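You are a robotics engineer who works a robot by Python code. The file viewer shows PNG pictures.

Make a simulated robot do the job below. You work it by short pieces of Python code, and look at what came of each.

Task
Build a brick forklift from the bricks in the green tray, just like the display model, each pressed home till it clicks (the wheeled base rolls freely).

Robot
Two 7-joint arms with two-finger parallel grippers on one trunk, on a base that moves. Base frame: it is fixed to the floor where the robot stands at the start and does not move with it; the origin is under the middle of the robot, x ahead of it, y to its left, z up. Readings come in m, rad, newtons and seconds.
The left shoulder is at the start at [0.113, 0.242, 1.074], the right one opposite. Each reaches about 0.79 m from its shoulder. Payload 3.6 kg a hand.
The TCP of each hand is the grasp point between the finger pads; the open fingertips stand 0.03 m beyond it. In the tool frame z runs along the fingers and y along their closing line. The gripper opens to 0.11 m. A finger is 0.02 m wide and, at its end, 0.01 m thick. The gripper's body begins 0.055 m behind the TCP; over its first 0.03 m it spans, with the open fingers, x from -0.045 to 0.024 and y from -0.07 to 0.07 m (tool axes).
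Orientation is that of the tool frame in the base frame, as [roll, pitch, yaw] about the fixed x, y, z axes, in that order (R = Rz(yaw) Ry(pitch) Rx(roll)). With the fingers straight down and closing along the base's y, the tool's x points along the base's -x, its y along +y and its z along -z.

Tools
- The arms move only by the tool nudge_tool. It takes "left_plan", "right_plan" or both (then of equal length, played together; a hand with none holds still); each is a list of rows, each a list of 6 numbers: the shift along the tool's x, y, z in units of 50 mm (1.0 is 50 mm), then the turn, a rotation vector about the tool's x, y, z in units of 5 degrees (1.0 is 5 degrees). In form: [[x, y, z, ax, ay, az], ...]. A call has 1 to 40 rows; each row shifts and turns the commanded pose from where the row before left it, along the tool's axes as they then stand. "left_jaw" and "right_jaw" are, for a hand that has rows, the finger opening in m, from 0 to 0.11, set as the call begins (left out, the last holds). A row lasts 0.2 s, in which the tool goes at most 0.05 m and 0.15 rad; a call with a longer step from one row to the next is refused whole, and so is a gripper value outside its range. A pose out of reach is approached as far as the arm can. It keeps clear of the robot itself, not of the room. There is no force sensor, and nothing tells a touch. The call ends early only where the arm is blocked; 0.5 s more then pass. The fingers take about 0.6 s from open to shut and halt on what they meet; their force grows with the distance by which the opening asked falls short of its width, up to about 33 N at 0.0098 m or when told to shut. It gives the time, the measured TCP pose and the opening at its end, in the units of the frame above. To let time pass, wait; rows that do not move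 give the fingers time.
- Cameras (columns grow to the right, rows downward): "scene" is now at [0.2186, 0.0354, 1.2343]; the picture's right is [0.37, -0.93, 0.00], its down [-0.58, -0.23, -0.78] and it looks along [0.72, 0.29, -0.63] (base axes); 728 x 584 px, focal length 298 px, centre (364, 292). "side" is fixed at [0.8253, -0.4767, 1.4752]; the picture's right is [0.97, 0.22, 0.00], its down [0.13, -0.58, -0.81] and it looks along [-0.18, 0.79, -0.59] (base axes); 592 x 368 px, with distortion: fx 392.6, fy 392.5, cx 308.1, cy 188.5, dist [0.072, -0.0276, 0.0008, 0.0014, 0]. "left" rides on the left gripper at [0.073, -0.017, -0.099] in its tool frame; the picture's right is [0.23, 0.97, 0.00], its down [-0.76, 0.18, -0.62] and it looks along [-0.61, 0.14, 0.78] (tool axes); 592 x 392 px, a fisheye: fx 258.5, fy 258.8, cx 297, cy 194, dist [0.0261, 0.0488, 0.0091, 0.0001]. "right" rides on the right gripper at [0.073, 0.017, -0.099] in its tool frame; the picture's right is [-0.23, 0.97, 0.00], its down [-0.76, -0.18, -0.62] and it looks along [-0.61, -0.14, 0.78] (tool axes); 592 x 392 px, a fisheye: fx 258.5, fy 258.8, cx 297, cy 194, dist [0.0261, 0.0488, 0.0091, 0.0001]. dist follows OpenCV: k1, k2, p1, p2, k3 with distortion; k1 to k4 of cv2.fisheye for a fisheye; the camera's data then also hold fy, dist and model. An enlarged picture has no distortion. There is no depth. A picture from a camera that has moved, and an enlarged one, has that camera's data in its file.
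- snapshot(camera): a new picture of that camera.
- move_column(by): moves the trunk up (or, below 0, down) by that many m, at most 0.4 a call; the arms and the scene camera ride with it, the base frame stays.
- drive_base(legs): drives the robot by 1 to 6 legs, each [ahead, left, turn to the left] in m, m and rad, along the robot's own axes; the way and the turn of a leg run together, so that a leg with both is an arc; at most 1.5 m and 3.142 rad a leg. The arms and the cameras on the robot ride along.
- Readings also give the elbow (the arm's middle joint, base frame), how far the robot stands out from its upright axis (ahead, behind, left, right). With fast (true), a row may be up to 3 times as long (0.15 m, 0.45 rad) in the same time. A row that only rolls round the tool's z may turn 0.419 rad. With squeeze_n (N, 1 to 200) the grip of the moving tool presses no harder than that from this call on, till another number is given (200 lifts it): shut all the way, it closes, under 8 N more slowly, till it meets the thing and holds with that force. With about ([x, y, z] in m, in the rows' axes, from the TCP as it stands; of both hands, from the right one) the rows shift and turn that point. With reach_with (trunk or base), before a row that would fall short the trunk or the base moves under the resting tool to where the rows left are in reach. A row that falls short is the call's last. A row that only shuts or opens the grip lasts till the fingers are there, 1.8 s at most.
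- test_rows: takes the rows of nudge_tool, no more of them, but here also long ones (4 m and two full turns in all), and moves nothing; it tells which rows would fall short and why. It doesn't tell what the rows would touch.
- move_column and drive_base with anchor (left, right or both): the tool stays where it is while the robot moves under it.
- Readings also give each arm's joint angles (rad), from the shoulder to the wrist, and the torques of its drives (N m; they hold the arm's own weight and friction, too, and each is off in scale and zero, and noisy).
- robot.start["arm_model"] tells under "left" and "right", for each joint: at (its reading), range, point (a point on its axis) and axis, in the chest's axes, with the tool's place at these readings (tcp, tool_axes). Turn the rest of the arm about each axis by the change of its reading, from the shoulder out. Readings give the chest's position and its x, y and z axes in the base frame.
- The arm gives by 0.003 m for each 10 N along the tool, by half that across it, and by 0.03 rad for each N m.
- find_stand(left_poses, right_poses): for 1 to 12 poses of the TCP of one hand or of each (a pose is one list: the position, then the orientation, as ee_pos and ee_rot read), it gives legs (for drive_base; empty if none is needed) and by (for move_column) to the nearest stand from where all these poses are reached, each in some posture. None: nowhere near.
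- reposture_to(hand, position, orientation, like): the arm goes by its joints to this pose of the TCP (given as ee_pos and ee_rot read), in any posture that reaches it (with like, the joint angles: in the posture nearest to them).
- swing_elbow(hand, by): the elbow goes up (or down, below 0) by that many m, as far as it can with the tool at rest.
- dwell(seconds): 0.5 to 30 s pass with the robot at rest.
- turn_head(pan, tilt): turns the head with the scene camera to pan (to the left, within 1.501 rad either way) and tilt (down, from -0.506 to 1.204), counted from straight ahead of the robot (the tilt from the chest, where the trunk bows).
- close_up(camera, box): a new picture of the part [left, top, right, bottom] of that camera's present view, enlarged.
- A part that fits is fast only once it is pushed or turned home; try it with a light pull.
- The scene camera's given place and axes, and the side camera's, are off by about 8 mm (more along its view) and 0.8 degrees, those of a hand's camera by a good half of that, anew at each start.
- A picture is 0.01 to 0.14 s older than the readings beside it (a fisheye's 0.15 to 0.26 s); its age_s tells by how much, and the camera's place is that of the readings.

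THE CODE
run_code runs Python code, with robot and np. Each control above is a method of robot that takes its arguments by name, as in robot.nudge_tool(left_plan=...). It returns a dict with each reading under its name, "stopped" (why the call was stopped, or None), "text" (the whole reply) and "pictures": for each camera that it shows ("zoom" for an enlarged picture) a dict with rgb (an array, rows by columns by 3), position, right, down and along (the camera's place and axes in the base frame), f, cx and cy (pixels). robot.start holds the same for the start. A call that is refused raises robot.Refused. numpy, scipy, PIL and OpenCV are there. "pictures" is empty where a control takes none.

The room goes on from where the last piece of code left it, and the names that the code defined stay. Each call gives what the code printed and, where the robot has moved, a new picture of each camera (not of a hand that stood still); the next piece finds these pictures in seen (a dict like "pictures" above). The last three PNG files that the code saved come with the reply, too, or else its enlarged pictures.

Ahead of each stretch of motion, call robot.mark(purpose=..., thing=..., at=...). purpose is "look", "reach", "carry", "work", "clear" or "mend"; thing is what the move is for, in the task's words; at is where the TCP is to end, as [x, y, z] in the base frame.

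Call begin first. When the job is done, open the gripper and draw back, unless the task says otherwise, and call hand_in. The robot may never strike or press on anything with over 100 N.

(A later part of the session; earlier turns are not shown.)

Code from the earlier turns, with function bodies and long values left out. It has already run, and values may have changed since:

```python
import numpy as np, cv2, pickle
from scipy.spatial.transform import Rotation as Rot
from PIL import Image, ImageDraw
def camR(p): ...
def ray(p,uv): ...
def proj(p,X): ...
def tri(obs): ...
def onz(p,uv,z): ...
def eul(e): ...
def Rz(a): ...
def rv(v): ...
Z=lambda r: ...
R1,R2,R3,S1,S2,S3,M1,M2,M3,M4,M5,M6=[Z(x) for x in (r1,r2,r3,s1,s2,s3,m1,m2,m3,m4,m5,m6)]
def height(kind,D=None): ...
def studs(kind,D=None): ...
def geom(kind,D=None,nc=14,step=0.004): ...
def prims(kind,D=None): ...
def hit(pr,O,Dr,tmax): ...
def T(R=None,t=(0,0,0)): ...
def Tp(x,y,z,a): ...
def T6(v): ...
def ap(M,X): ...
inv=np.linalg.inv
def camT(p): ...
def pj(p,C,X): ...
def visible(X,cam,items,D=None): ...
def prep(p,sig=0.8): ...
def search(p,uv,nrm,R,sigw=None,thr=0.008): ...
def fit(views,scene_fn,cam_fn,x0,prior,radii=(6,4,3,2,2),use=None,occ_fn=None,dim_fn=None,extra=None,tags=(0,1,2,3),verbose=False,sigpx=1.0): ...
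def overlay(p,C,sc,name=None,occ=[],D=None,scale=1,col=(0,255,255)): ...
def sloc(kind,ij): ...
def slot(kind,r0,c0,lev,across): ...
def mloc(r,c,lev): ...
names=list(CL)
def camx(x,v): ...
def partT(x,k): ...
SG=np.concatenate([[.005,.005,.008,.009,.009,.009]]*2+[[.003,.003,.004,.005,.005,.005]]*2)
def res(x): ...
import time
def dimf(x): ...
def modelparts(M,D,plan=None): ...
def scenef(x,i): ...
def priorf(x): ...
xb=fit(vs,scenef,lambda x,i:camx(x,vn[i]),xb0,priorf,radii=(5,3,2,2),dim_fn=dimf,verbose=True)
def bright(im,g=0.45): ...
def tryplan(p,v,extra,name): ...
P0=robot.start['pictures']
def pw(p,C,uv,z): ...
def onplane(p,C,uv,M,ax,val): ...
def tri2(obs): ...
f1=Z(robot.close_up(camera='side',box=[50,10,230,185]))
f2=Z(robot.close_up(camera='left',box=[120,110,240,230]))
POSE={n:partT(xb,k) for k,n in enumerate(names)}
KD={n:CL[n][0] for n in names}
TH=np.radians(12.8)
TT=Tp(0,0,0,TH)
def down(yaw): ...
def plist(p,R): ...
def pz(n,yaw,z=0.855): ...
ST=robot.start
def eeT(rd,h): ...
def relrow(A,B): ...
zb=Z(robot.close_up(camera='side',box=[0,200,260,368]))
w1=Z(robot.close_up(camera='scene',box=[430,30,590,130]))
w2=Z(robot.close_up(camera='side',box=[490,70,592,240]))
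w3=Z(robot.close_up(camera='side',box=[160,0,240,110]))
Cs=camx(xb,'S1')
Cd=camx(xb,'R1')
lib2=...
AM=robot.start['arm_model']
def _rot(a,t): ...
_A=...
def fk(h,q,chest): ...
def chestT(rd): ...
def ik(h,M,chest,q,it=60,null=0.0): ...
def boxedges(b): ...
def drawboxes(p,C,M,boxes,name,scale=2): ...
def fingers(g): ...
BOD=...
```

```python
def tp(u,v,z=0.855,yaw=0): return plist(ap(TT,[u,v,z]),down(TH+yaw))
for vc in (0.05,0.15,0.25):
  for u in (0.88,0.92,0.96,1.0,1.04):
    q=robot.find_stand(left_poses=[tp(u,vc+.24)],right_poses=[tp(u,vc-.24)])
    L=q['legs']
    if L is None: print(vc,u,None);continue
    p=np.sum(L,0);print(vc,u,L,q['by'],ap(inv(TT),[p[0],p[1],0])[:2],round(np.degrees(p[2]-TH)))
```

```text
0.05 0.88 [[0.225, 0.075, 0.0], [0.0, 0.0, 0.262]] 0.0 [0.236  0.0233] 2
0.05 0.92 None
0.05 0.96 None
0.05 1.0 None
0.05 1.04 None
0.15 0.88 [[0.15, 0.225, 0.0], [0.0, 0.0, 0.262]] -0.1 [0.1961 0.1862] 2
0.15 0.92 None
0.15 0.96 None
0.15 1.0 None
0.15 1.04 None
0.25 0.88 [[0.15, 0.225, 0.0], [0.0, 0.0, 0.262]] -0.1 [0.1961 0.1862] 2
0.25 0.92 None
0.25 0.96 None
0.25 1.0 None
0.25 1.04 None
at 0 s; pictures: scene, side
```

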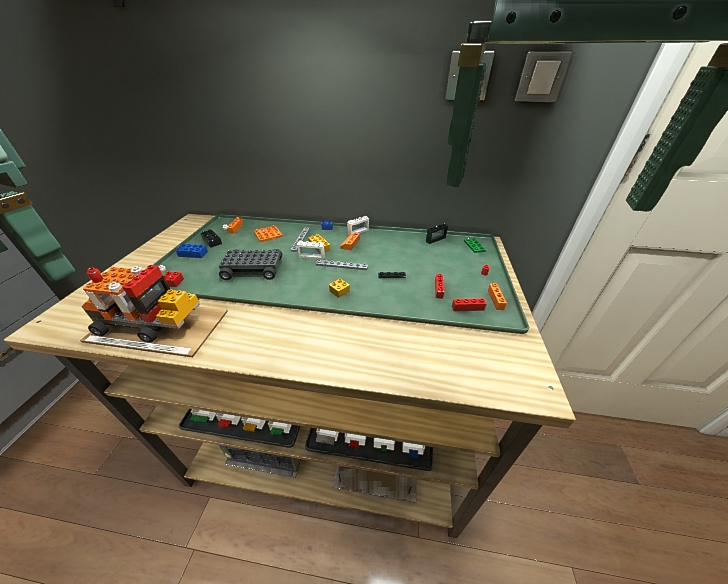

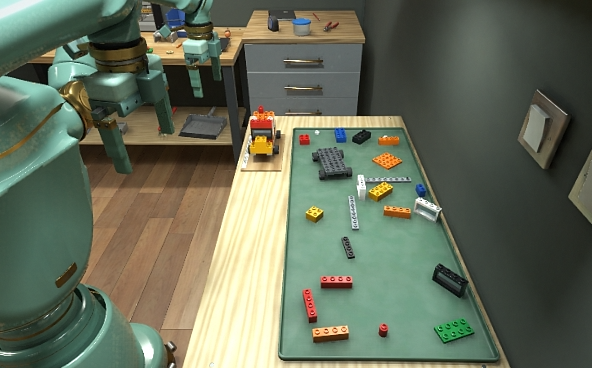

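```python
def fs(l=None,r=None):
    kw={}
    if l:kw['left_poses']=l
    if r:kw['right_poses']=r
    q=robot.find_stand(**kw);L=q['legs']
    if L is None: return None
    p=np.sum(L,0) if len(L) else np.zeros(3);return (L,q['by'],ap(inv(TT),[p[0],p[1],0])[:2],round(np.degrees(p[2]-TH)))
print(fs(r=[tp(.965,-.207),tp(.953,.509)]))
print(fs(r=[tp(.965,-.207),tp(.874,.505),tp(.74,-.22)]))
print(fs(r=[tp(.835,-.214),tp(.953,.509),tp(.74,-.22)]))
for v in (0,0.1,0.2,0.3):
    for u in (1.02,1.06,1.1): print(v,u,fs(r=[tp(u,v,0.855,0)]))
```

```text
None
([[0.225, 0.075, 0.0], [0.0, 0.0, 1.571]], -0.1, array([0.236 , 0.0233]), 77)
([[0.15, 0.3, 0.0], [0.0, 0.0, 1.047]], -0.1, array([0.2127, 0.2593]), 47)
0 1.02 ([[0.225, 0.075, 0.0], [0.0, 0.0, 1.047]], 0.0, array([0.236 , 0.0233]), 47)
0 1.06 ([[0.225, 0.0, 0.0], [0.0, 0.0, 1.047]], -0.1, array([ 0.2194, -0.0498]), 47)
0 1.1 ([[0.75, -0.375, 0.0], [0.0, 0.0, 1.571]], 0.0, array([ 0.6483, -0.5318]), 77)
0.1 1.02 ([[0.225, 0.075, 0.0], [0.0, 0.0, 1.571]], -0.1, array([0.236 , 0.0233]), 77)
0.1 1.06 ([[0.225, 0.075, 0.0], [0.0, 0.0, 1.571]], -0.1, array([0.236 , 0.0233]), 77)
0.1 1.1 None
0.2 1.02 ([[0.15, 0.3, 0.0], [0.0, 0.0, 1.047]], -0.1, array([0.2127, 0.2593]), 47)
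0.2 1.06 ([[0.15, 0.3, 0.0], [0.0, 0.0, 1.047]], -0.1, array([0.2127, 0.2593]), 47)
0.2 1.1 None
0.3 1.02 ([[0.15, 0.45, 0.0], [0.0, 0.0, 1.047]], 0.0, array([0.246 , 0.4056]), 47)
0.3 1.06 ([[0.45, 1.125, 0.0]], -0.1, array([0.6881, 0.9973]), -13)
0.3 1.1 ([[0.45, 1.125, 0.0]], -0.1, array([0.6881, 0.9973]), -13)
at 0 s; pictures: scene, side
```

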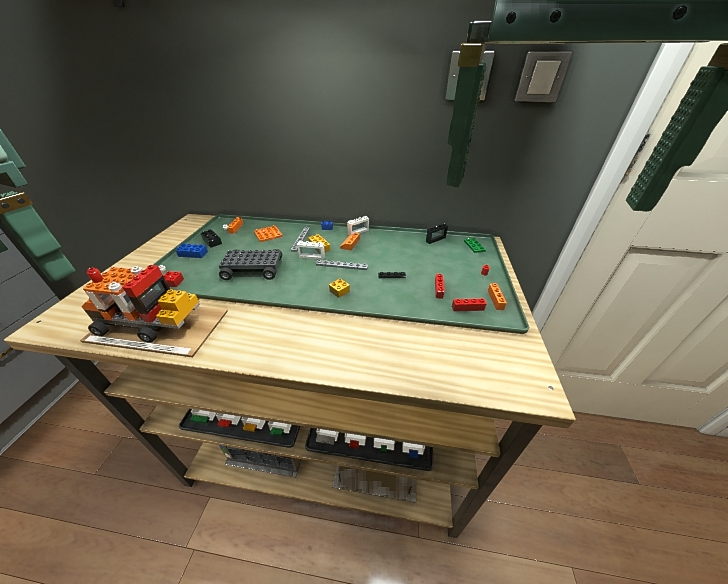

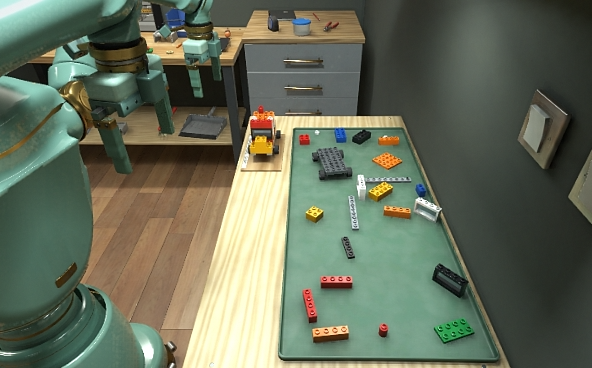

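```python
def tool(uvz,yaw,tilt=0):
    """pose from fingertip-centre position in table frame; tilt leans the hand to its camera side"""
    R=down(TH+np.radians(yaw))@rv([0,-np.radians(tilt),0]);return T(R,ap(TT,uvz)-R[:,2]*0.03)
print(tool([0,0,0],-12.8,20)[:3,2])
def uv_(n): return ap(inv(TT),POSE[n][:3,3])
GY=dict(black24=(140,0),orA=(93,0),blue12=(6,13),green=(19,0),greyA=(2,0),greyB=(90,0),blackp=(10,0),slope=(78,0),orB=(97,0),winA=(0,0),winB=(44,18),redA=(90,0),winK=(42,12),redB=(11,0),yel24=(132,0),yel22=(53,0),roof=(129,0),rpA=(100,0),rpB=(100,0),rb=(60,0))
def interp(A,B,n):
    d=Rot.from_matrix(B[:3,:3]@A[:3,:3].T).as_rotvec()
    return [T(rv(d*s)@A[:3,:3],A[:3,3]+(B[:3,3]-A[:3,3])*s) for s in np.arange(1,n+1)/n]
def standT(u,v,h): return Tp(*ap(TT,[u,v,0]),TH+np.radians(h))
CH0=chestT(ST)
B=standT(.245,.214,50);ch=B@CH0
home=tool([.767,.334,.88],100.5)
rng=np.random.default_rng(0);sols=[]
for k in range(60):
    lim=_A['right']['lim'];q,e,pt=ik('right',home,ch,rng.uniform(lim[:,0],lim[:,1]),it=80,null=0.1)
    if e<1e-3 and not any(np.abs(q-s).max()<0.5 for s in sols): sols.append(q);print(q,'elbow',ap(inv(TT),pt[3]))
```

```text
[ 0.342   0.     -0.9397]
[-0.4459  1.9994  0.6623  2.1952 -1.8188  1.5619  2.6705] elbow [0.7869 0.0533 1.1679]
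[ 1.6193  1.2667 -1.2272  2.1954 -2.2777  2.1318  2.4445] elbow [0.8011 0.0499 1.0563]
[ 1.54    1.2565 -1.1359  2.1953  2.3495 -2.1759  0.8011] elbow [0.801  0.0512 1.0487]
[-0.2909  2.1182  0.4421  2.195   2.2515 -1.3793  0.3414] elbow [0.7749 0.0646 1.2054]
[ 1.9978  1.281  -1.656   2.1953  2.2883 -1.9546  0.67  ] elbow [0.8    0.0467 1.0888]
at 0 s; pictures: none, as the robot has not moved
```

```python
def evalstand(u,v,h,q0,verbose=True):
    ch=standT(u,v,h)@CH0;qh,e,pt=ik('right',home,ch,q0,it=80,null=0.05);worst=[]
    for n,(yw,tl) in GY.items():
        p=uv_(n);p[2]=.825;G=tool(p,yw,tl);q=qh.copy();em=0;mm=9
        for M in interp(home,G,14):
            q,e,pt=ik('right',M,ch,q,it=25,null=0.05);em=max(em,e);lim=_A['right']['lim'];mm=min(mm,np.min(np.minimum(q-lim[:,0],lim[:,1]-q)))
        if verbose: print(f'{n:8s} err {em:.4f} margin {mm:.2f}',q.round(2),ap(inv(TT),pt[3]).round(2))
        worst.append((em,mm))
    return qh,np.array(worst)
qh,_=evalstand(.245,.214,50,[0.3,1.9,-0.2,2.2,2.2,-1.5,0.4]);print(qh)
```

```text
black24  err 0.0000 margin 0.05 [-1.03  2.51  0.98  1.27  2.35 -1.47 -0.63] [0.8  0.24 1.13]
orA      err 0.0000 margin 0.03 [-1.12  2.52  1.    0.91  2.44 -1.57 -0.1 ] [0.8  0.24 1.11]
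blue12   err 0.0000 margin 0.34 [-0.2   1.8   0.15  1.63  1.94 -1.3   1.31] [ 0.77 -0.    1.13]
green    err 0.0000 margin 0.27 [ 1.54  1.86 -1.66  0.73  2.41 -1.66 -0.12] [ 0.7  -0.1   1.09]
greyA    err 0.0000 margin 0.34 [-0.4   1.96  0.3   1.71  2.23 -1.36  1.49] [0.79 0.04 1.15]
greyB    err 0.0000 margin 0.21 [ 0.85  2.09 -1.03  2.25  2.03 -1.2  -0.12] [ 0.68 -0.08  1.19]
blackp   err 0.0000 margin 0.13 [ 1.09  2.38 -1.46  2.21  2.06 -1.09  0.79] [ 0.59 -0.12  1.21]
slope    err 0.0000 margin 0.32 [ 0.69  1.88 -0.8   1.79  2.18 -1.4  -0.09] [ 0.73 -0.06  1.15]
orB      err 0.0000 margin 0.05 [-0.94  0.45  1.64  1.71  2.12 -2.33 -0.99] [ 0.47 -0.15  0.98]
winA     err 0.0000 margin 0.31 [ 0.33  1.93 -0.42  2.12  2.08 -1.29  1.66] [ 0.74 -0.03  1.17]
winB     err 0.0000 margin 0.32 [-0.26  1.14  0.83  1.65  1.84 -1.86  0.46] [ 0.7  -0.07  0.97]
redA     err 0.0000 margin 0.06 [-0.95  0.49  1.52  2.07  2.19 -2.3  -0.45] [ 0.48 -0.15  0.98]
winK     err 0.0000 margin 0.28 [-0.47  1.06  1.31  1.2   1.89 -2.11 -0.01] [ 0.67 -0.1   0.97]
redB     err 0.0489 margin 0.02 [ 0.85  2.55 -1.92  2.04  2.52 -0.65 -0.35] [ 0.56 -0.09  1.27]
yel24    err 0.0000 margin 0.33 [-0.09  1.41  0.39  1.91  2.11 -2.02 -0.48] [ 0.75 -0.05  1.03]
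yel22    err 0.0527 margin 0.02 [ 0.97  2.3  -1.24  2.49  1.83 -1.08  0.66] [ 0.62 -0.1   1.22]
roof     err 0.0000 margin 0.34 [-0.82  2.19  0.71  1.44  2.33 -1.39 -0.68] [0.81 0.13 1.15]
rpA      err 0.0277 margin 0.02 [-1.13  2.55  1.22  1.6   2.19 -1.57  0.6 ] [0.79 0.25 1.11]
rpB      err 0.0473 margin 0.02 [-1.13  2.55  1.05  0.77  2.47 -1.61 -0.22] [0.8  0.25 1.11]
rb       err 0.0000 margin 0.16 [ 1.52  2.35 -1.72  1.44  2.28 -1.47 -0.73] [ 0.56 -0.16  1.13]
[-0.3341  2.0759  0.5079  2.195   2.2465 -1.4407  0.3787]
at 0 s; pictures: none, as the robot has not moved
```

```python
def swivel(pt):
    S,E,W=pt[1],pt[3],pt[5];a=(W-S)/np.linalg.norm(W-S);up=np.array([0,0,1.])-a*a[2];up/=np.linalg.norm(up);rt=np.cross(a,up)
    return np.degrees(np.arctan2((E-S)@rt,(E-S)@up))   # 0 = elbow up, +90 = elbow to the right
def margin(h,q): lim=_A[h]['lim'];return np.min(np.minimum(q-lim[:,0],lim[:,1]-q))
def family(h,M,ch,q,ok=lambda q:True):
    out=[]
    for sg in(1,-1):
        qq=q.copy();prev=None
        for k in range(60):
            F,ax,pt=fk(h,qq,ch);J=np.r_[np.cross(ax,F[:3,3]-pt).T,ax.T];n=np.linalg.svd(J)[2][-1]
            n=n*(sg if prev is None else np.sign(n@prev));prev=n
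            q2,e,pt=ik(h,M,ch,qq+0.12*n,it=8)
            if e>5e-4 or margin(h,q2)<0.025 or not ok(q2): break
            qq=q2;out.append((swivel(pt),margin(h,qq),qq,pt))
    return sorted(out,key=lambda o:o[0])
okb=lambda q:q[1]<1.45 and q[5]<0 and q[4]>0
def survey(u,v,h,GY):
    ch=standT(u,v,h)@CH0;print('stand',u,v,h,'shoulder',ap(inv(TT),fk('right',np.zeros(7),ch)[2][1]))
    tg={'home':home,'homehi':tool([.767,.334,.95],100.5)}
    for n,(yw,tl) in GY.items(): p=uv_(n);p[2]=.825;tg[n]=tool(p,yw,tl)
    for n,G in tg.items():
        fam=None
        for k in range(25):
            q,e,pt=ik('right',G,ch,[rng.uniform(1,2.8),rng.uniform(.2,1.3),rng.uniform(-2.3,0),1.5,2.2,-1.6,rng.uniform(-1,1)],it=40)
            if e<3e-4 and okb(q) and margin('right',q)>.03:
                fam=family('right',G,ch,q,okb)
                if fam:break
        if not fam: print('  ',n,'none');continue
        b=max(fam,key=lambda o:o[1]);print(f'   {n:8s} swivel {fam[0][0]:.0f}..{fam[-1][0]:.0f} best {b[0]:.0f} m {b[1]:.2f}',b[2].round(2))
GY['yel22']=(143,20)
survey(.245,.214,50,GY)
```

```text
stand 0.245 0.214 50 shoulder [0.5029 0.1448 1.0723]
   home     swivel 69..117 best 79 m 0.32 [ 2.49  1.22 -2.22  2.2   2.25 -1.72  0.54]
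   homehi   swivel 72..110 best 84 m 0.35 [ 2.58  1.21 -2.09  2.14  2.52 -1.95  0.63]
   black24  swivel 46..144 best 101 m 0.80 [ 1.64  0.69 -1.32  1.27  2.06 -2.02 -0.35]
   orA      swivel -177..178 best 102 m 0.85 [ 1.67  0.66 -1.3   0.91  2.02 -1.99  0.13]
   blue12   swivel 95..155 best 95 m 0.88 [ 0.71  1.45 -0.44  1.63  1.82 -1.74  1.43]
   green    swivel -178..177 best 130 m 0.66 [-0.43  1.22  1.38  0.73  1.68 -2.2   0.09]
   greyA    swivel 74..129 best 99 m 0.76 [ 1.08  1.34 -0.77  1.71  2.1  -2.03  1.81]
   greyB    swivel 93..121 best 100 m 0.26 [-0.86  1.11  1.17  2.25  2.14 -2.1   0.27]
   blackp none
   slope    swivel 90..125 best 105 m 0.70 [-0.4   1.27  0.81  1.79  2.12 -2.16  0.26]
   orB none
   winA     swivel 91..123 best 92 m 0.39 [-0.71  1.44  0.94  2.12  2.1  -1.91  1.93]
   winB     swivel 89..162 best 118 m 0.86 [-0.21  1.12  0.81  1.65  1.84 -1.9   0.46]
   redA none
   winK     swivel 94..172 best 126 m 0.69 [-0.46  1.06  1.3   1.2   1.89 -2.12 -0.01]
   redB     swivel 102..125 best 119 m 0.28 [-0.83  0.31  1.65  2.03  2.3  -2.58  0.85]
   yel24    swivel 96..124 best 98 m 0.61 [-0.07  1.4   0.37  1.91  2.11 -2.03 -0.48]
   yel22 none
   roof     swivel 58..136 best 101 m 0.79 [ 1.49  1.06 -1.16  1.44  2.08 -2.04 -0.35]
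   rpA      swivel 37..131 best 100 m 0.77 [ 1.64  0.56 -1.38  1.59  2.09 -2.04  0.82]
   rpB      swivel -177..178 best 119 m 0.72 [ 1.59  0.5  -0.99  0.75  1.81 -2.12  0.  ]
   rb none
at 0 s; pictures: none, as the robot has not moved
```

```python
def vbase(vs,h): return vs+0.242*np.cos(np.radians(h))-0.113*np.sin(np.radians(h))
GY['yel22']=(143,0)
GR={k:GY[k] for k in ['green','blue12','greyA','greyB','orB','winB','redA','yel24','yel22','winK','redB']}
GM={k:GY[k] for k in ['orA','blackp','black24','slope','winA','roof','rpA','rpB','rb']}
okb=lambda q:q[1]<1.5 and q[5]<0 and q[4]>0
survey(.24,vbase(-0.03,20),20,GR)
survey(.245,vbase(0.2,30),30,GM)
```

```text
stand 0.24 0.1587573380343893 20 shoulder [ 0.4287 -0.0301  1.0723]
   home     swivel 32..128 best 94 m 0.59 [ 1.84  0.19 -1.49  1.39  2.24 -2.03  0.48]
   homehi   swivel 44..119 best 100 m 0.45 [ 1.89  0.16 -1.32  1.34  2.42 -2.32  0.64]
   green    swivel -180..176 best 103 m 0.85 [ 1.54  1.08 -1.13  0.91  2.01 -1.99  0.47]
   blue12   swivel -180..176 best 91 m 0.72 [ 1.77  0.31 -1.56  0.81  1.87 -1.62  1.25]
   greyA    swivel -179..176 best 89 m 0.58 [ 1.79  0.18 -1.59  0.78  2.14 -1.84  1.5 ]
   greyB    swivel 48..127 best 80 m 0.70 [ 1.96  0.81 -1.82  1.82  2.12 -1.67  0.28]
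   orB      swivel 91..124 best 102 m 0.48 [-0.67  1.21  1.02  2.03  2.14 -2.13 -0.46]
   winB     swivel -180..175 best 108 m 1.10 [ 1.53  0.7  -1.14  1.21  1.76 -1.65  0.52]
   redA none
   yel24    swivel 39..145 best 103 m 0.81 [ 1.65  0.46 -1.33  1.25  2.05 -2.05 -0.51]
   yel22    swivel 52..122 best 66 m 0.29 [ 2.3   0.81 -2.22  2.22  2.04 -1.36 -0.48]
   winK     swivel -177..178 best 112 m 0.97 [ 1.34  1.03 -0.85  1.17  1.89 -1.86  0.23]
   redB none
stand 0.245 0.3530781477158342 30 shoulder [0.4637 0.1999 1.0723]
   home     swivel 61..118 best 73 m 0.34 [ 2.46  1.04 -2.21  2.17  2.25 -1.59  0.25]
   homehi   swivel 61..109 best 76 m 0.37 [ 2.59  1.03 -2.13  2.12  2.49 -1.79  0.29]
   orA      swivel -179..177 best 103 m 0.82 [ 1.69  0.42 -1.33  0.88  2.01 -1.99 -0.01]
   blackp none
   black24  swivel 41..144 best 103 m 0.80 [ 1.63  0.49 -1.31  1.3   2.05 -2.06 -0.44]
   slope    swivel 74..134 best 102 m 0.78 [ 0.91  1.33 -0.54  1.57  2.09 -2.08 -0.01]
   winA     swivel 77..124 best 85 m 0.53 [ 2.02  1.43 -1.86  1.98  2.09 -1.76  1.62]
   roof     swivel 47..141 best 102 m 0.80 [ 1.59  0.81 -1.27  1.36  2.07 -2.04 -0.53]
   rpA      swivel 30..128 best 99 m 0.76 [ 1.67  0.41 -1.45  1.72  2.1  -2.02  0.74]
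   rpB      swivel -177..179 best 99 m 0.72 [ 1.73  0.32 -1.41  0.75  2.04 -1.93 -0.17]
   rb       swivel -179..176 best 115 m 0.66 [-0.49  1.24  1.15  0.98  1.91 -2.15 -0.67]
at 0 s; pictures: none, as the robot has not moved
```

```python
def arcleg(A,B):
    D=inv(A)@B;th=np.arctan2(D[1,0],D[0,0])
    V=np.eye(2) if abs(th)<1e-6 else np.array([[np.sin(th),-(1-np.cos(th))],[1-np.cos(th),np.sin(th)]])/th
    return [float(v) for v in np.linalg.solve(V,D[:2,3])]+[float(th)]
BR=standT(.237,.16,20);leg=arcleg(np.eye(4),BR);print(leg,BR[:3,3])
robot.mark(purpose='reach',thing='bricks in the green tray',at=[float(v) for v in ap(BR,ST['right_ee_pos'])])
d=robot.drive_base(legs=[leg]);print(d['text'])
d=robot.turn_head(pan=-0.28,tilt=0.62);print(d['text'])
```

```text
[0.24997831155745717, 0.14679926943296762, 0.5724679946541402] [0.1957 0.2085 0.    ]
time_s: 3.9
left_ee_pos: [0.2241, 0.7797, 1.0823]
left_ee_rot: [-3.14, -0.001, -2.573]
left_finger_gap: 0.1099
left_joint angles: [0.728, 2.386, -0.365, 2.021, 2.861, -1.768, 0.616]
left_joint torques: [2.68, 8.97, 4.71, -3.31, -0.09, -0.13, -0.12]
left_elbow: [-0.0157, 0.6209, 1.2813]
right_ee_pos: [0.5908, 0.4486, 1.1808]
right_ee_rot: [3.141, -0.002, -2.573]
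right_finger_gap: 0.1099
right_joint angles: [2.623, 0.148, -1.693, 1.304, -1.602, 2.22, -2.744]
right_joint torques: [12.07, 2.89, 5.08, -3.97, 0.0, -0.01, 0.07]
right_elbow: [0.6213, 0.1698, 1.2909]
trunk travel left (down, up): [-0.192, 0.571]
robot x, y, heading: [0.1998, 0.2082, 0.566]
stands out: [0.516, 0.304, 0.54, 0.325]
chest position: [0.2778, 0.2599, 1.079]
chest axes: [[0.8137, 0.5194, -0.2612], [-0.5381, 0.8429, -0.0004], [0.2199, 0.1409, 0.9653]]
head pan, tilt: [0.384, 0.675]
time_s: 5.4
left_ee_pos: [0.2242, 0.7793, 1.0825]
left_ee_rot: [-3.14, -0.001, -2.573]
left_finger_gap: 0.1099
left_joint angles: [0.728, 2.386, -0.365, 2.021, 2.861, -1.768, 0.616]
left_joint torques: [2.94, 8.94, 4.77, -3.27, -0.15, -0.11, -0.14]
left_elbow: [-0.0196, 0.6177, 1.2809]
right_ee_pos: [0.5908, 0.4481, 1.1809]
right_ee_rot: [3.141, -0.002, -2.573]
right_finger_gap: 0.1099
right_joint angles: [2.623, 0.148, -1.693, 1.304, -1.602, 2.22, -2.744]
right_joint torques: [12.39, 2.94, 4.94, -3.77, 0.06, -0.07, 0.08]
right_elbow: [0.6213, 0.1698, 1.2909]
trunk travel left (down, up): [-0.192, 0.571]
robot x, y, heading: [0.1997, 0.2081, 0.566]
stands out: [0.516, 0.304, 0.539, 0.325]
chest position: [0.2777, 0.2594, 1.079]
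chest axes: [[0.8137, 0.5193, -0.2611], [-0.538, 0.8429, -0.0002], [0.22, 0.1406, 0.9653]]
head pan, tilt: [-0.279, 0.618]
at 5 s; pictures: scene, right, left, side
```

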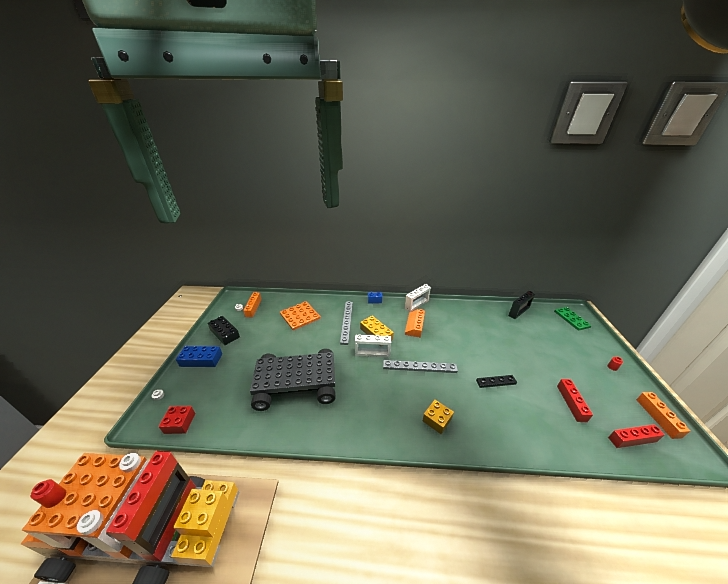

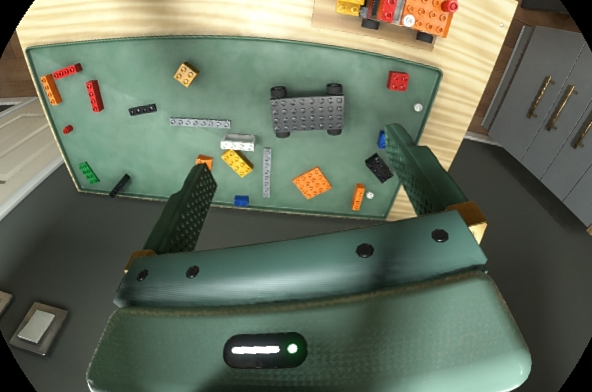

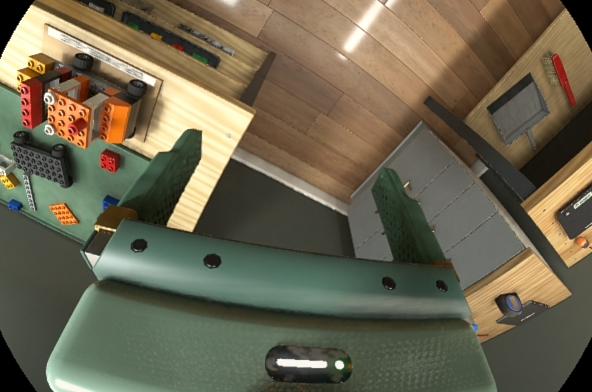

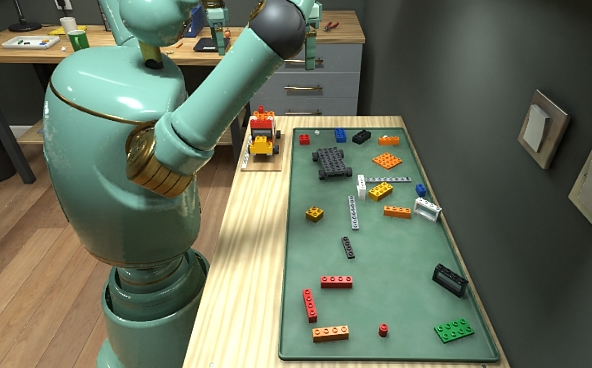

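```python
RD=d
def zoom(cam,box): return Z(robot.close_up(camera=cam,box=[int(round(v)) for v in box]))
B_={}
B_['s1']=zoom('scene',[140,280,345,440]);B_['s2']=zoom('scene',[330,275,535,440]);B_['s3']=zoom('scene',[510,275,715,460])
B_['r1']=zoom('right',[260,60,430,220]);B_['r2']=zoom('right',[150,55,290,215]);B_['r3']=zoom('right',[30,55,170,205])
B_['fl']=zoom('right',[165,150,235,220]);B_['fr']=zoom('right',[365,110,435,180])
B_['l1']=zoom('left',[10,40,160,165]);B_['s4']=zoom('scene',[10,440,250,584])
Image.fromarray(np.hstack([bright(B_['fl']['rgb'],.6),bright(B_['fr']['rgb'],.6)])).save('a.png')
Image.fromarray(cv2.resize(bright(B_['l1']['rgb'],.8),None,fx=1.6,fy=1.6,interpolation=cv2.INTER_CUBIC)).save('b.png')
Image.fromarray(bright(B_['s4']['rgb'],.7)).save('c.png')
for k in('right','left'):
    print(k,inv(eeT(RD,k))@camT(seen[k]))
print(inv(eeT(ST,'right'))@camT(P0['right']))
```

```text
right [[-0.2273 -0.761  -0.6076  0.0732]
 [ 0.9738 -0.1777 -0.1416  0.0189]
 [-0.0002 -0.6239  0.7815 -0.0977]
 [ 0.      0.      0.      1.    ]]
left [[ 0.2277 -0.7613 -0.6071  0.0732]
 [ 0.9737  0.1762  0.1443 -0.0176]
 [-0.0029 -0.624   0.7815 -0.0999]
 [ 0.      0.      0.      1.    ]]
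[[-0.2267 -0.7634 -0.6049  0.0739]
 [ 0.974  -0.177  -0.1417  0.0182]
 [ 0.0011 -0.6212  0.7836 -0.0994]
 [ 0.      0.      0.      1.    ]]
at 5 s; pictures: a.png, b.png, c.png
```

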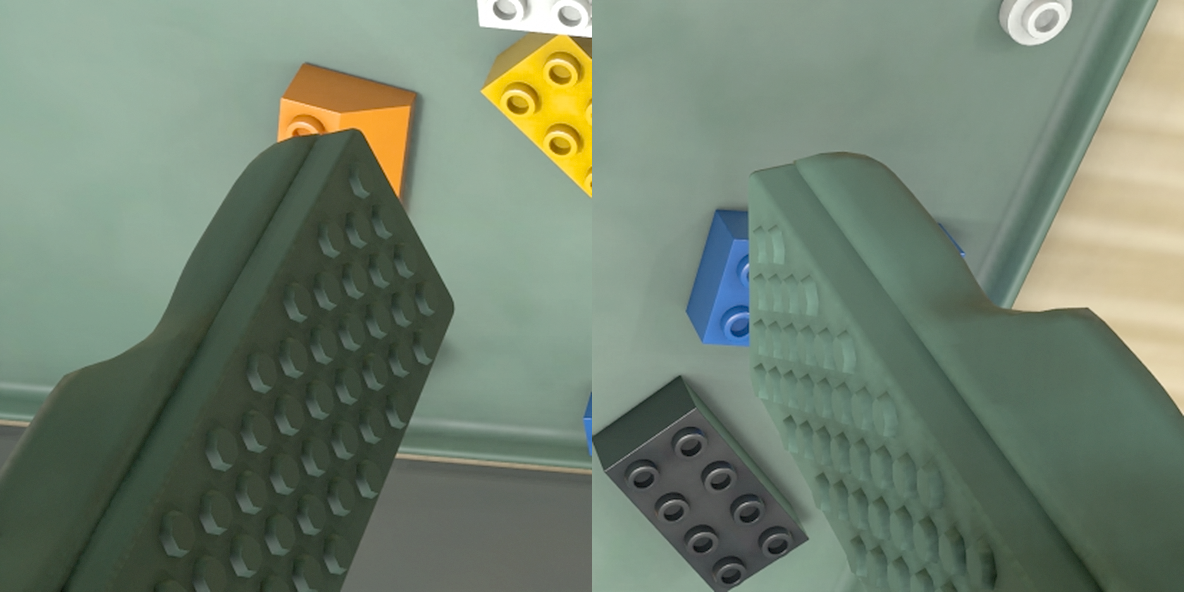

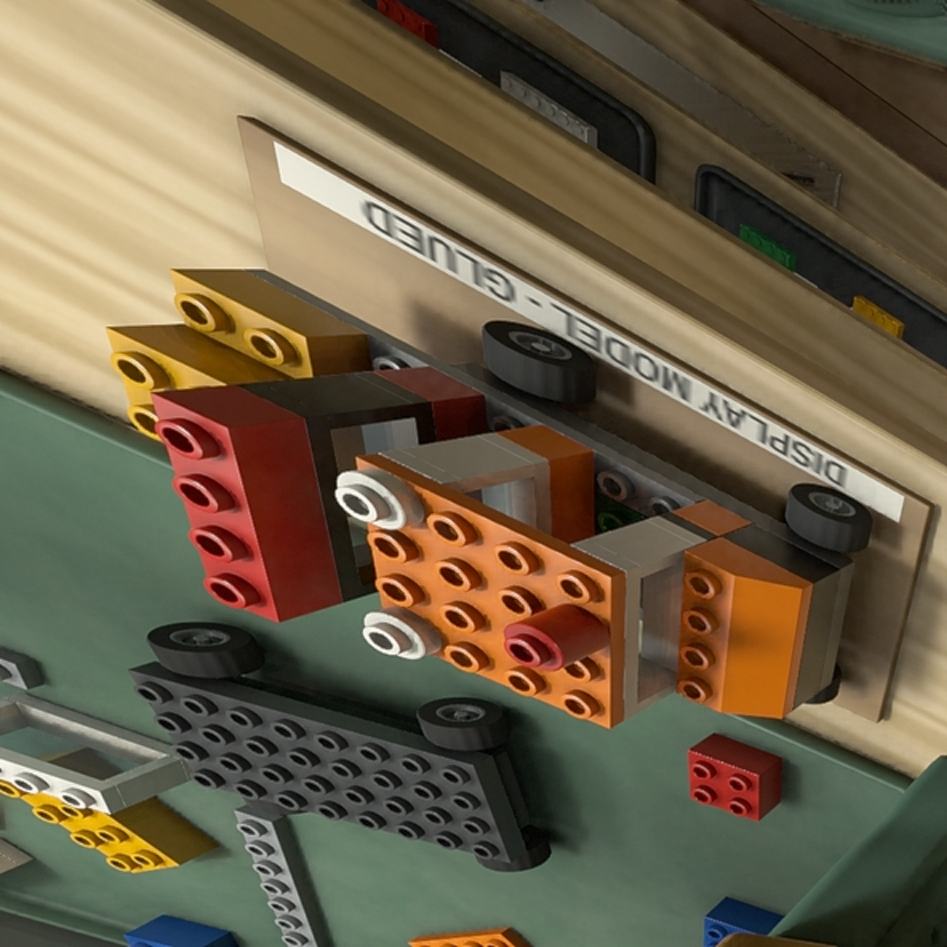

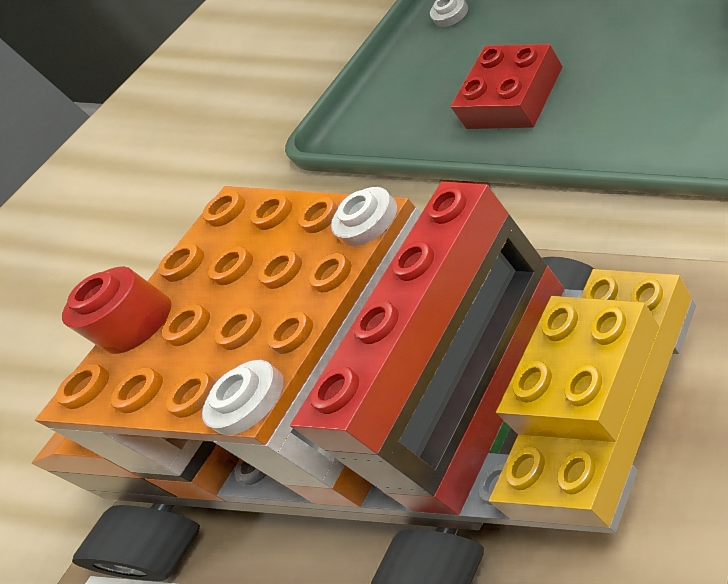

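```python
def nomE(h):
    s=1 if h=='right' else -1
    R=np.array([[-.227*s,-.762,-.606],[.9738,-.177*s,-.1425*s],[0,-.6226,.7825]]);U,_,Vt=np.linalg.svd(R)
    return T(U@Vt,[.0734,.0177*s,-.099])
im=np.hstack([cv2.resize(bright(B_[k]['rgb'],.6)[y:y+330,x:x+230],None,fx=3,fy=3,interpolation=cv2.INTER_CUBIC) for k,x,y in(('fl',260,100),('fr',100,130))])
Image.fromarray(im).save('a.png')
for k in('s1','r1'):
    C=camT(B_[k])@T6(xb[6:12]) if k[0]=='s' else eeT(RD,'right')@nomE('right')@T6(xb[18:24])
    overlay(B_[k],C,scenef(xb,0),f'ov_{k}.png',scale=1.3)
```

```text
at 5 s; pictures: a.png, ov_s1.png, ov_r1.png
```

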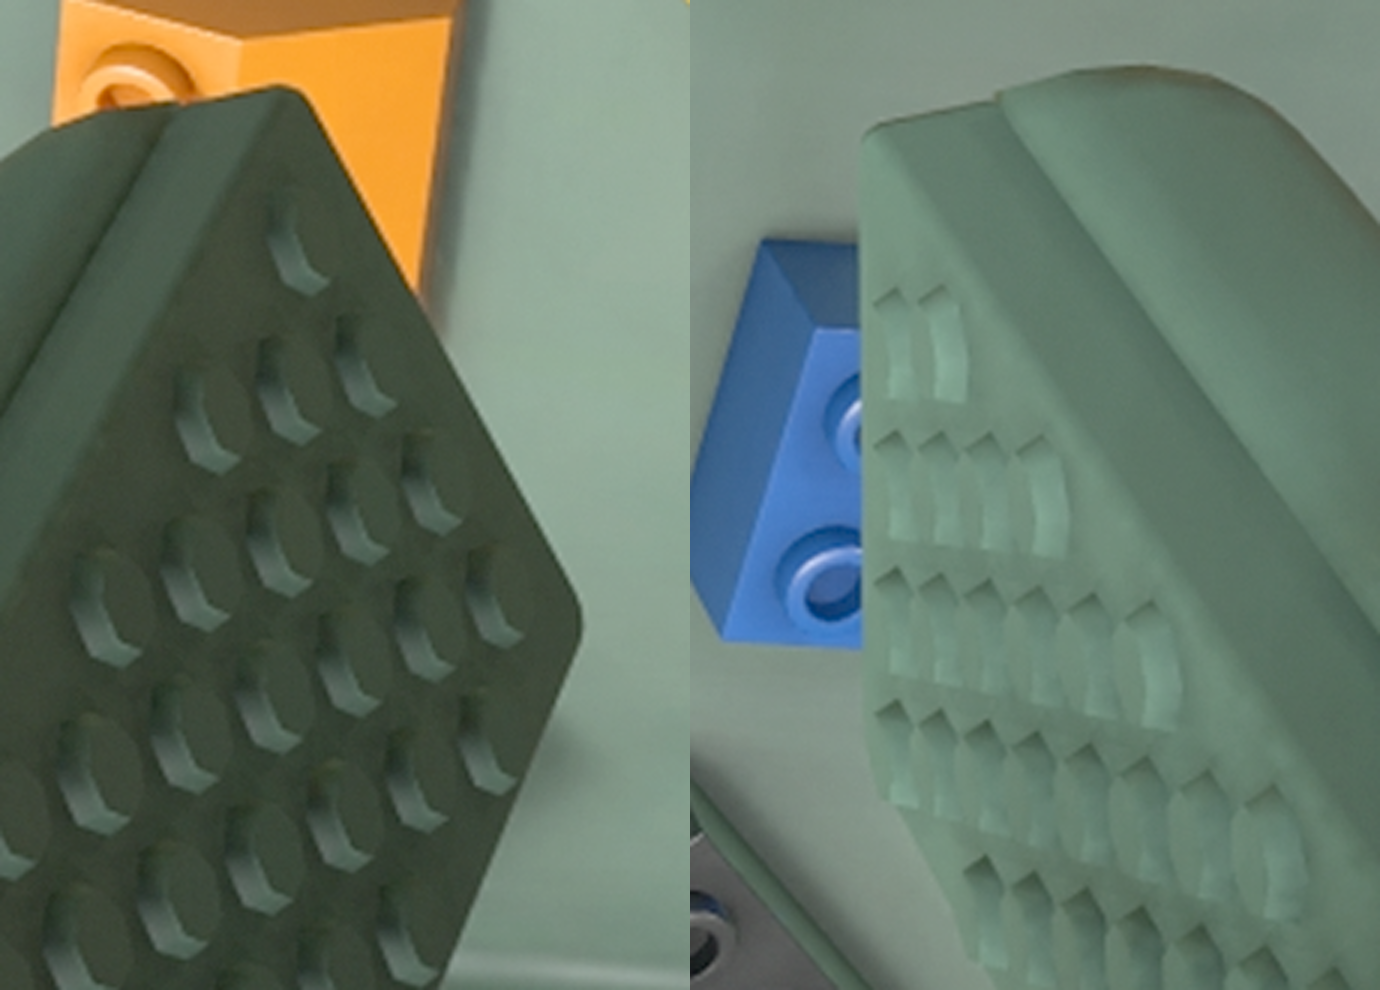

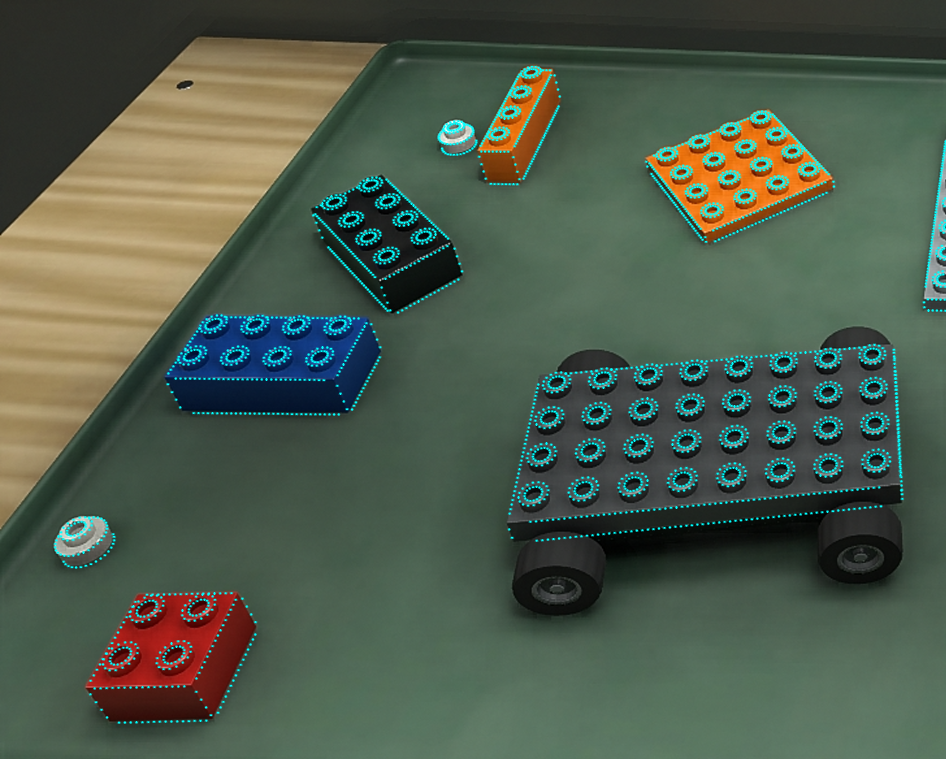

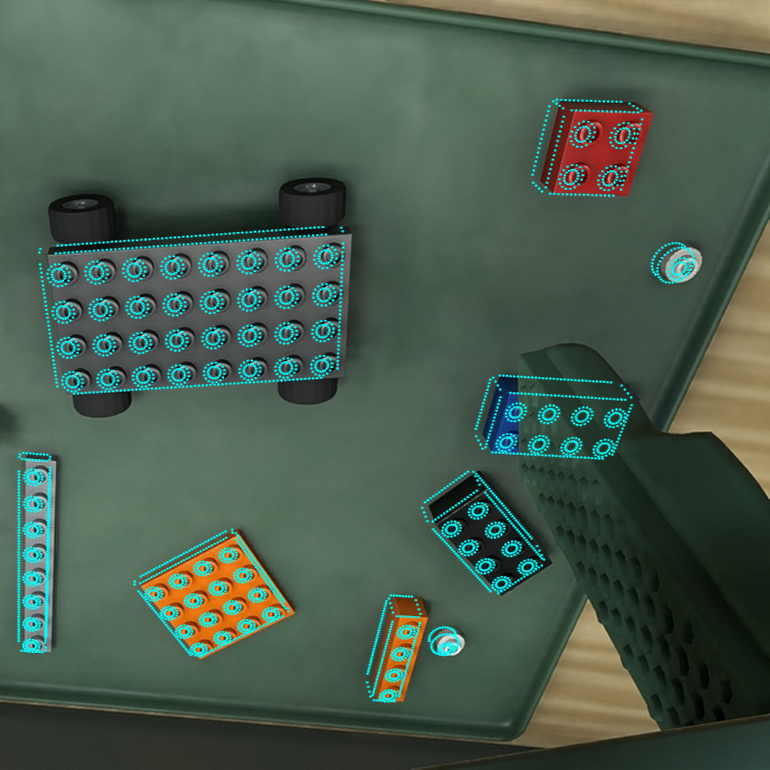

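```python
def bx(x0,x1,y0,y1,z0,z1): return ('h',[([1,0,0],x1),([-1,0,0],-x0),([0,1,0],y1),([0,-1,0],-y0),([0,0,1],z1),([0,0,-1],-z0)])
def handprims(g,m=0.0008,full=False):
    o=[]
    for s in(-1,1):
        for t,z0,z1 in((.0105,-.055,.03),(.015,-.055,.009)):
            ys=sorted([s*(g/2-m*.5),s*(g/2+t+m)]);o.append(bx(-.01-m,.01+m,ys[0],ys[1],z0,z1+m))
    o.append(bx(-.025,.025,-.07,.07,-.11,-.053))
    if full: o+=[bx(-.046,0,-.03,.03,-.11,-.055),bx(-.05,.05,-.05,.05,-.26,-.11),bx(.03,.105,-.04,.04,-.14,-.085)]
    return o
VJ=[('R1',R1,0,0),('R2',R2,0,0),('R3',R3,0,0),('S1',S1,1,0),('S2',S2,1,0),('S3',S3,1,0),('M5',M5,2,0),('M6',M6,2,0)]+[(k,B_[k],1 if k[0]=='s' else 2,1) for k in('s1','s2','s3','r1','r2','r3')]
EE={0:eeT(ST,'right'),1:eeT(RD,'right')}
# x: 0:18 mounts, 18:42 epoch noise (scene0,scene1,hand0,hand1), 42:45 base slip, 45 floor, 46 deck, 47:50 finger, 50: parts
y0=np.r_[xb[:12],xb[18:24],np.zeros(27),xb[24:26],0.01,0.0556,0.03,xb[30:30+3*len(names)]]
def camj(x,i):
    nm,p,c,ep=VJ[i];Sl=Tp(x[42],x[43],0,x[44]) if ep else np.eye(4)
    if c==0: return camT(p)@T6(x[:6])
    if c==1: return Sl@camT(p)@T6(x[6:12])@T6(x[18+6*ep:24+6*ep])
    return Sl@EE[ep]@T6(x[30+6*ep:36+6*ep])@nomE('right')@T6(x[12:18])
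def scj(x,i=0): return {n:(KD[n],Tp(x[50+3*k],x[51+3*k],x[45]+(x[46] if n=='base' else 0),x[52+3*k])) for k,n in enumerate(names)}
SJ=np.r_[SG[:12],SG[18:24],[.001]*3,[.002]*3,[.001]*3,[.002]*3,[.0004]*3,[.0015]*3,[.0004]*3,[.0015]*3,.002,.002,.003]
def prj(x): return np.r_[x[:45]/SJ,(x[45:47]-y0[45:47])/.01,(x[47:50]-y0[47:50])/[.0003,.0005,.0002],(x[50:]-y0[50:])/.02]
FC=[('fl',(1,-1),(358.7,126.7)),('fl',(-1,-1),(456.7,305)),('fr',(1,1),(156.7,173.3)),('fr',(-1,1),(158.7,386))]
def exj(x):
    E=nomE('right')@T6(x[12:18])
    return np.concatenate([(pj(B_[k],E,[s[0]*x[47],s[1]*x[48],x[49]])[0]-uv)/1.5 for k,s,uv in FC])
def ocj(x,i): return [(handprims(.11,.003),EE[VJ[i][3]])] if VJ[i][2]==2 else []
t=time.time()
yj=fit([v[1] for v in VJ],scj,camj,y0,prj,radii=(8,6,4,3,2,2),occ_fn=ocj,extra=exj,verbose=True,sigpx=3)
print(time.time()-t);print(yj[:42].reshape(7,6),yj[42:50],exj(yj)*1.5)
print(np.sqrt(np.diag(fit.cov))[12:18])
for k,n in enumerate(names): print(n,(yj[50+3*k:53+3*k]-y0[50+3*k:53+3*k])*[1000,1000,57.3],end='; ')
overlay(B_['r1'],camj(yj,11),scj(yj),'ov_r1.png',scale=1.3,occ=ocj(yj,11));
```

```text
8 28825 0.6997299540194074
6 29220 0.43360732958533565
4 29227 0.3069671074903195
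3 29201 0.27645460695728796
2 28755 0.2512425838272878
2 28727 0.24983939769137498
25.70220398902893
[[-0.0015  0.0017  0.0112 -0.0029 -0.0032 -0.0027]
 [ 0.0048  0.0083 -0.0022  0.0004  0.0028 -0.0027]
 [ 0.001  -0.0002 -0.0071 -0.0091  0.0002 -0.0033]
 [ 0.0002  0.0001 -0.0001  0.0002  0.0004  0.0001]
 [ 0.      0.0002  0.     -0.0002 -0.0002 -0.0002]
 [-0.0001 -0.     -0.0002 -0.001   0.0003  0.0004]
 [-0.      0.      0.0001  0.0004 -0.0011  0.0005]] [-0.0001  0.0005 -0.0003  0.822   0.032   0.0097  0.0554  0.03  ] [ 0.1143 -1.1821  0.0367  2.4558  0.312   0.605  -0.498  -1.9334]
[0.0002 0.0003 0.0012 0.0013 0.0013 0.0009]
base [-5.4182  1.3236  0.1758]; blue24 [-6.0258  1.4972  0.1491]; black24 [-6.019   1.6864  0.1702]; orA [-5.9368  1.944   0.1718]; rpB [-5.977   2.0601  0.    ]; rpA [-6.2423  1.2837  0.    ]; roof [-5.5482  1.8497  0.1831]; red22 [-6.0055  1.1151  0.1598]; greyA [-5.274   1.7185  0.1841]; winA [-5.1015  1.3755  0.1792]; yel24 [-5.0955  1.5707  0.1686]; blue12 [-5.0509  1.9766 -0.0334]; winB [-4.795   1.8604  0.1409]; slope [-4.8272  1.6168  0.1523]; greyB [-4.9035  1.2571  0.1541]; blackp [-4.5089  1.1573  0.2038]; yel22 [-4.8042  0.8869  0.1623]; winK [-4.156   1.7942  0.2   ]; green [-3.8107  1.7035  0.1612]; rb [-3.8633  1.2513  0.    ]; redA [-4.1739  0.9598  0.146 ]; redB [-4.0165  0.7849  0.1759]; orB [-3.8173  0.8738  0.1934];
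at 5 s; pictures: ov_r1.png
```

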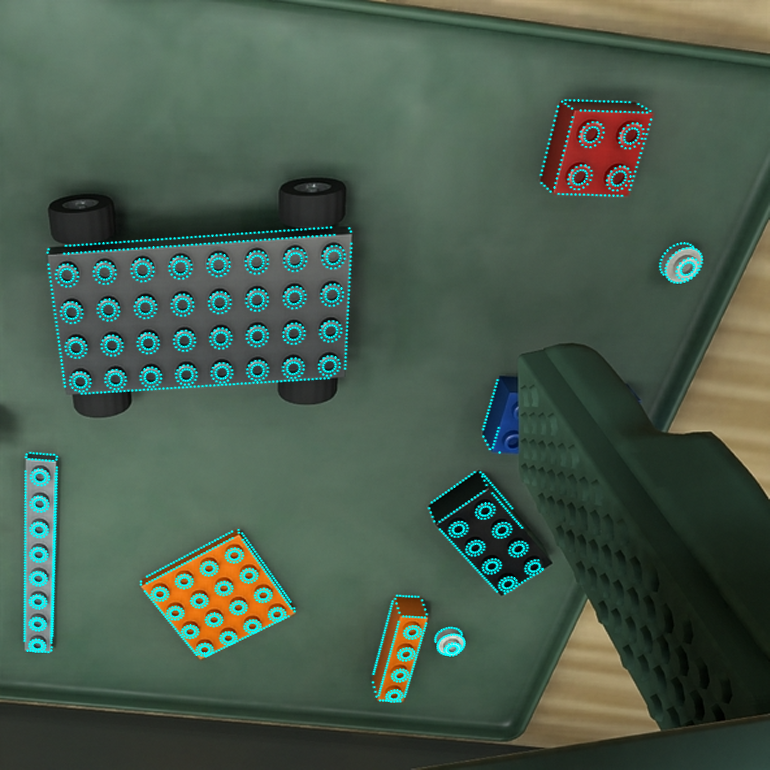

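```python
POSE={n:v[1] for n,v in scj(yj).items()};FLOOR=yj[45];E_={'right':nomE('right')@T6(yj[12:18])};ESC=T6(yj[6:12]);ESD=T6(yj[:6]);WALL=1.038
for n in names: print(n,uv_(n)[:2],round(np.degrees(np.arctan2(POSE[n][1,0],POSE[n][0,0])-TH),1),end='; ')
print()
ch=chestT(RD);qs=np.array(RD['right_joint angles'])
for tg in [(0.80,0.0,0.98),(0.85,-0.1,0.96),(0.88,-0.15,0.95)]:
    G=tool(tg,19.5);q,e,pt=ik('right',G,ch,[1.9,0.9,-1.6,1.5,2.1,-1.7,0.9],it=60,null=0.05);print(tg,e,q,swivel(pt))
    for s in np.linspace(0,1,9):
        F,ax,pt=fk('right',qs+(q-qs)*s,ch);print('   ',ap(inv(TT),ap(F,[0,0,.03])).round(2),ap(inv(TT),pt[3]).round(2))
```

```text
base [0.7616 0.3364] -79.3; blue24 [0.7989 0.5199] -86.9; black24 [0.8687 0.5084] -129.6; orA [0.9526 0.4813] 3.0; rpB [0.9479 0.512 ] -12.8; rpA [0.7218 0.5497] -12.8; roof [0.9317 0.3718] -50.3; red22 [0.6793 0.4896] -84.9; greyA [0.9181 0.2699] 1.8; winA [0.8359 0.2128] -89.7; yel24 [0.888  0.2076] 42.4; blue12 [0.996  0.2143] -84.1; winB [0.9893 0.1195] -45.4; slope [0.918  0.1298] -191.4; greyB [0.8082 0.129 ] -90.0; blackp [0.7851 0.004 ] -79.9; yel22 [0.7097 0.1119] -127.2; winK [ 0.98   -0.1024] -47.3; green [ 0.9612 -0.2048] 19.4; rb [ 0.8318 -0.2116] -12.8; redA [ 0.7526 -0.1027] 0.3; redB [ 0.698  -0.1594] -78.4; orB [ 0.7355 -0.2203] 6.9; 
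(0.8, 0.0, 0.98) 3.3073751147048004e-07 [ 2.298   1.1522 -1.728   1.9121  2.6109 -2.1938  1.5475] 91.1867487646034
    [0.68 0.31 1.15] [0.64 0.03 1.29]
    [0.65 0.36 1.17] [ 0.66 -0.01  1.28]
    [0.65 0.4  1.24] [ 0.68 -0.04  1.27]
    [0.71 0.4  1.33] [ 0.68 -0.08  1.25]
    [0.83 0.36 1.35] [ 0.69 -0.11  1.23]
    [0.94 0.28 1.28] [ 0.69 -0.15  1.2 ]
    [0.96 0.18 1.15] [ 0.68 -0.18  1.18]
    [0.9  0.09 1.03] [ 0.67 -0.21  1.16]
    [0.8  0.   0.98] [ 0.65 -0.24  1.14]
(0.85, -0.1, 0.96) 4.363040839617987e-07 [ 2.1785  1.2989 -1.6537  1.6959  2.5163 -2.2702  1.2333] 96.20025357994658
    [0.68 0.31 1.15] [0.64 0.03 1.29]
    [0.67 0.36 1.17] [ 0.67 -0.01  1.28]
    [0.68 0.39 1.25] [ 0.68 -0.05  1.26]
    [0.77 0.38 1.35] [ 0.69 -0.09  1.23]
    [0.91 0.3  1.37] [ 0.69 -0.13  1.21]
    [1.02 0.18 1.28] [ 0.69 -0.17  1.18]
    [1.04 0.07 1.14] [ 0.67 -0.21  1.16]
    [ 0.96 -0.02  1.02] [ 0.65 -0.24  1.13]
    [ 0.85 -0.1   0.96] [ 0.63 -0.27  1.11]
(0.88, -0.15, 0.95) 4.095867349040891e-07 [ 2.1097  1.3089 -1.6101  1.5071  2.4449 -2.2631  1.0243] 97.2020221183019
    [0.68 0.31 1.15] [0.64 0.03 1.29]
    [0.67 0.36 1.18] [ 0.67 -0.01  1.28]
    [0.7  0.39 1.26] [ 0.68 -0.05  1.25]
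    [0.81 0.37 1.36] [ 0.69 -0.09  1.23]
    [0.95 0.27 1.37] [ 0.7  -0.13  1.2 ]
    [1.07 0.14 1.28] [ 0.69 -0.17  1.17]
    [1.08 0.01 1.13] [ 0.68 -0.21  1.15]
    [ 0.99 -0.08  1.01] [ 0.65 -0.24  1.12]
    [ 0.88 -0.15  0.95] [ 0.63 -0.27  1.1 ]
at 5 s; pictures: none, as the robot has not moved
```

```python
G=tool((0.75,0.11,0.98),45);q,e,pt=ik('right',G,ch,[2.2,0.9,-1.8,1.9,2.4,-1.9,1.3],it=60,null=0.05);print(e,q,swivel(pt))
print(max(ap(inv(TT),ap(fk('right',qs+(q-qs)*s,ch)[0],[0,0,.03]))[0] for s in np.linspace(0,1,21)))
L3=lambda v:[float(a) for a in v]
robot.mark(purpose='reach',thing='green 2x4 plate',at=L3(POSE['green'][:3,3]+[0,0,.032]))
try:
    RD=robot.reposture_to(hand='right',position=L3(G[:3,3]),orientation=L3(Rot.from_matrix(G[:3,:3]).as_euler('xyz')),like=L3(q));print(RD['text']);print(G[:3,3])
except robot.Refused as ex: print('refused',ex)
```

```text
2.0457403375147485e-07 [ 2.2933  0.8805 -1.7112  2.0023  2.5964 -2.0195  1.346 ] 83.62880703188128
0.8757710368882656
time_s: 10.8
left_ee_pos: [0.2234, 0.7783, 1.0829]
left_ee_rot: [-3.14, -0.001, -2.573]
left_finger_gap: 0.1099
left_joint angles: [0.731, 2.388, -0.363, 2.019, 2.866, -1.773, 0.614]
left_joint torques: [2.79, 9.43, 4.83, -3.45, -0.14, -0.14, -0.11]
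left_elbow: [-0.02, 0.6183, 1.2815]
right_ee_pos: [0.7078, 0.2736, 1.0105]
right_ee_rot: [-3.14, -0.002, -2.131]
right_finger_gap: 0.1099
right_joint angles: [2.313, 0.88, -1.726, 2.0, 2.604, -2.016, 1.34]
right_joint torques: [12.31, -2.93, 6.57, -2.12, 0.05, -0.06, 0.07]
right_elbow: [0.7113, -0.0131, 1.1697]
trunk travel left (down, up): [-0.192, 0.571]
robot x, y, heading: [0.1997, 0.2081, 0.565]
stands out: [0.52, 0.304, 0.539, 0.53]
chest position: [0.2778, 0.2595, 1.078]
chest axes: [[0.8133, 0.5191, -0.2628], [-0.538, 0.8429, 0.0], [0.2215, 0.1414, 0.9649]]
head pan, tilt: [-0.279, 0.618]
[0.707  0.2734 1.01  ]
at 11 s; pictures: scene, right, side
```

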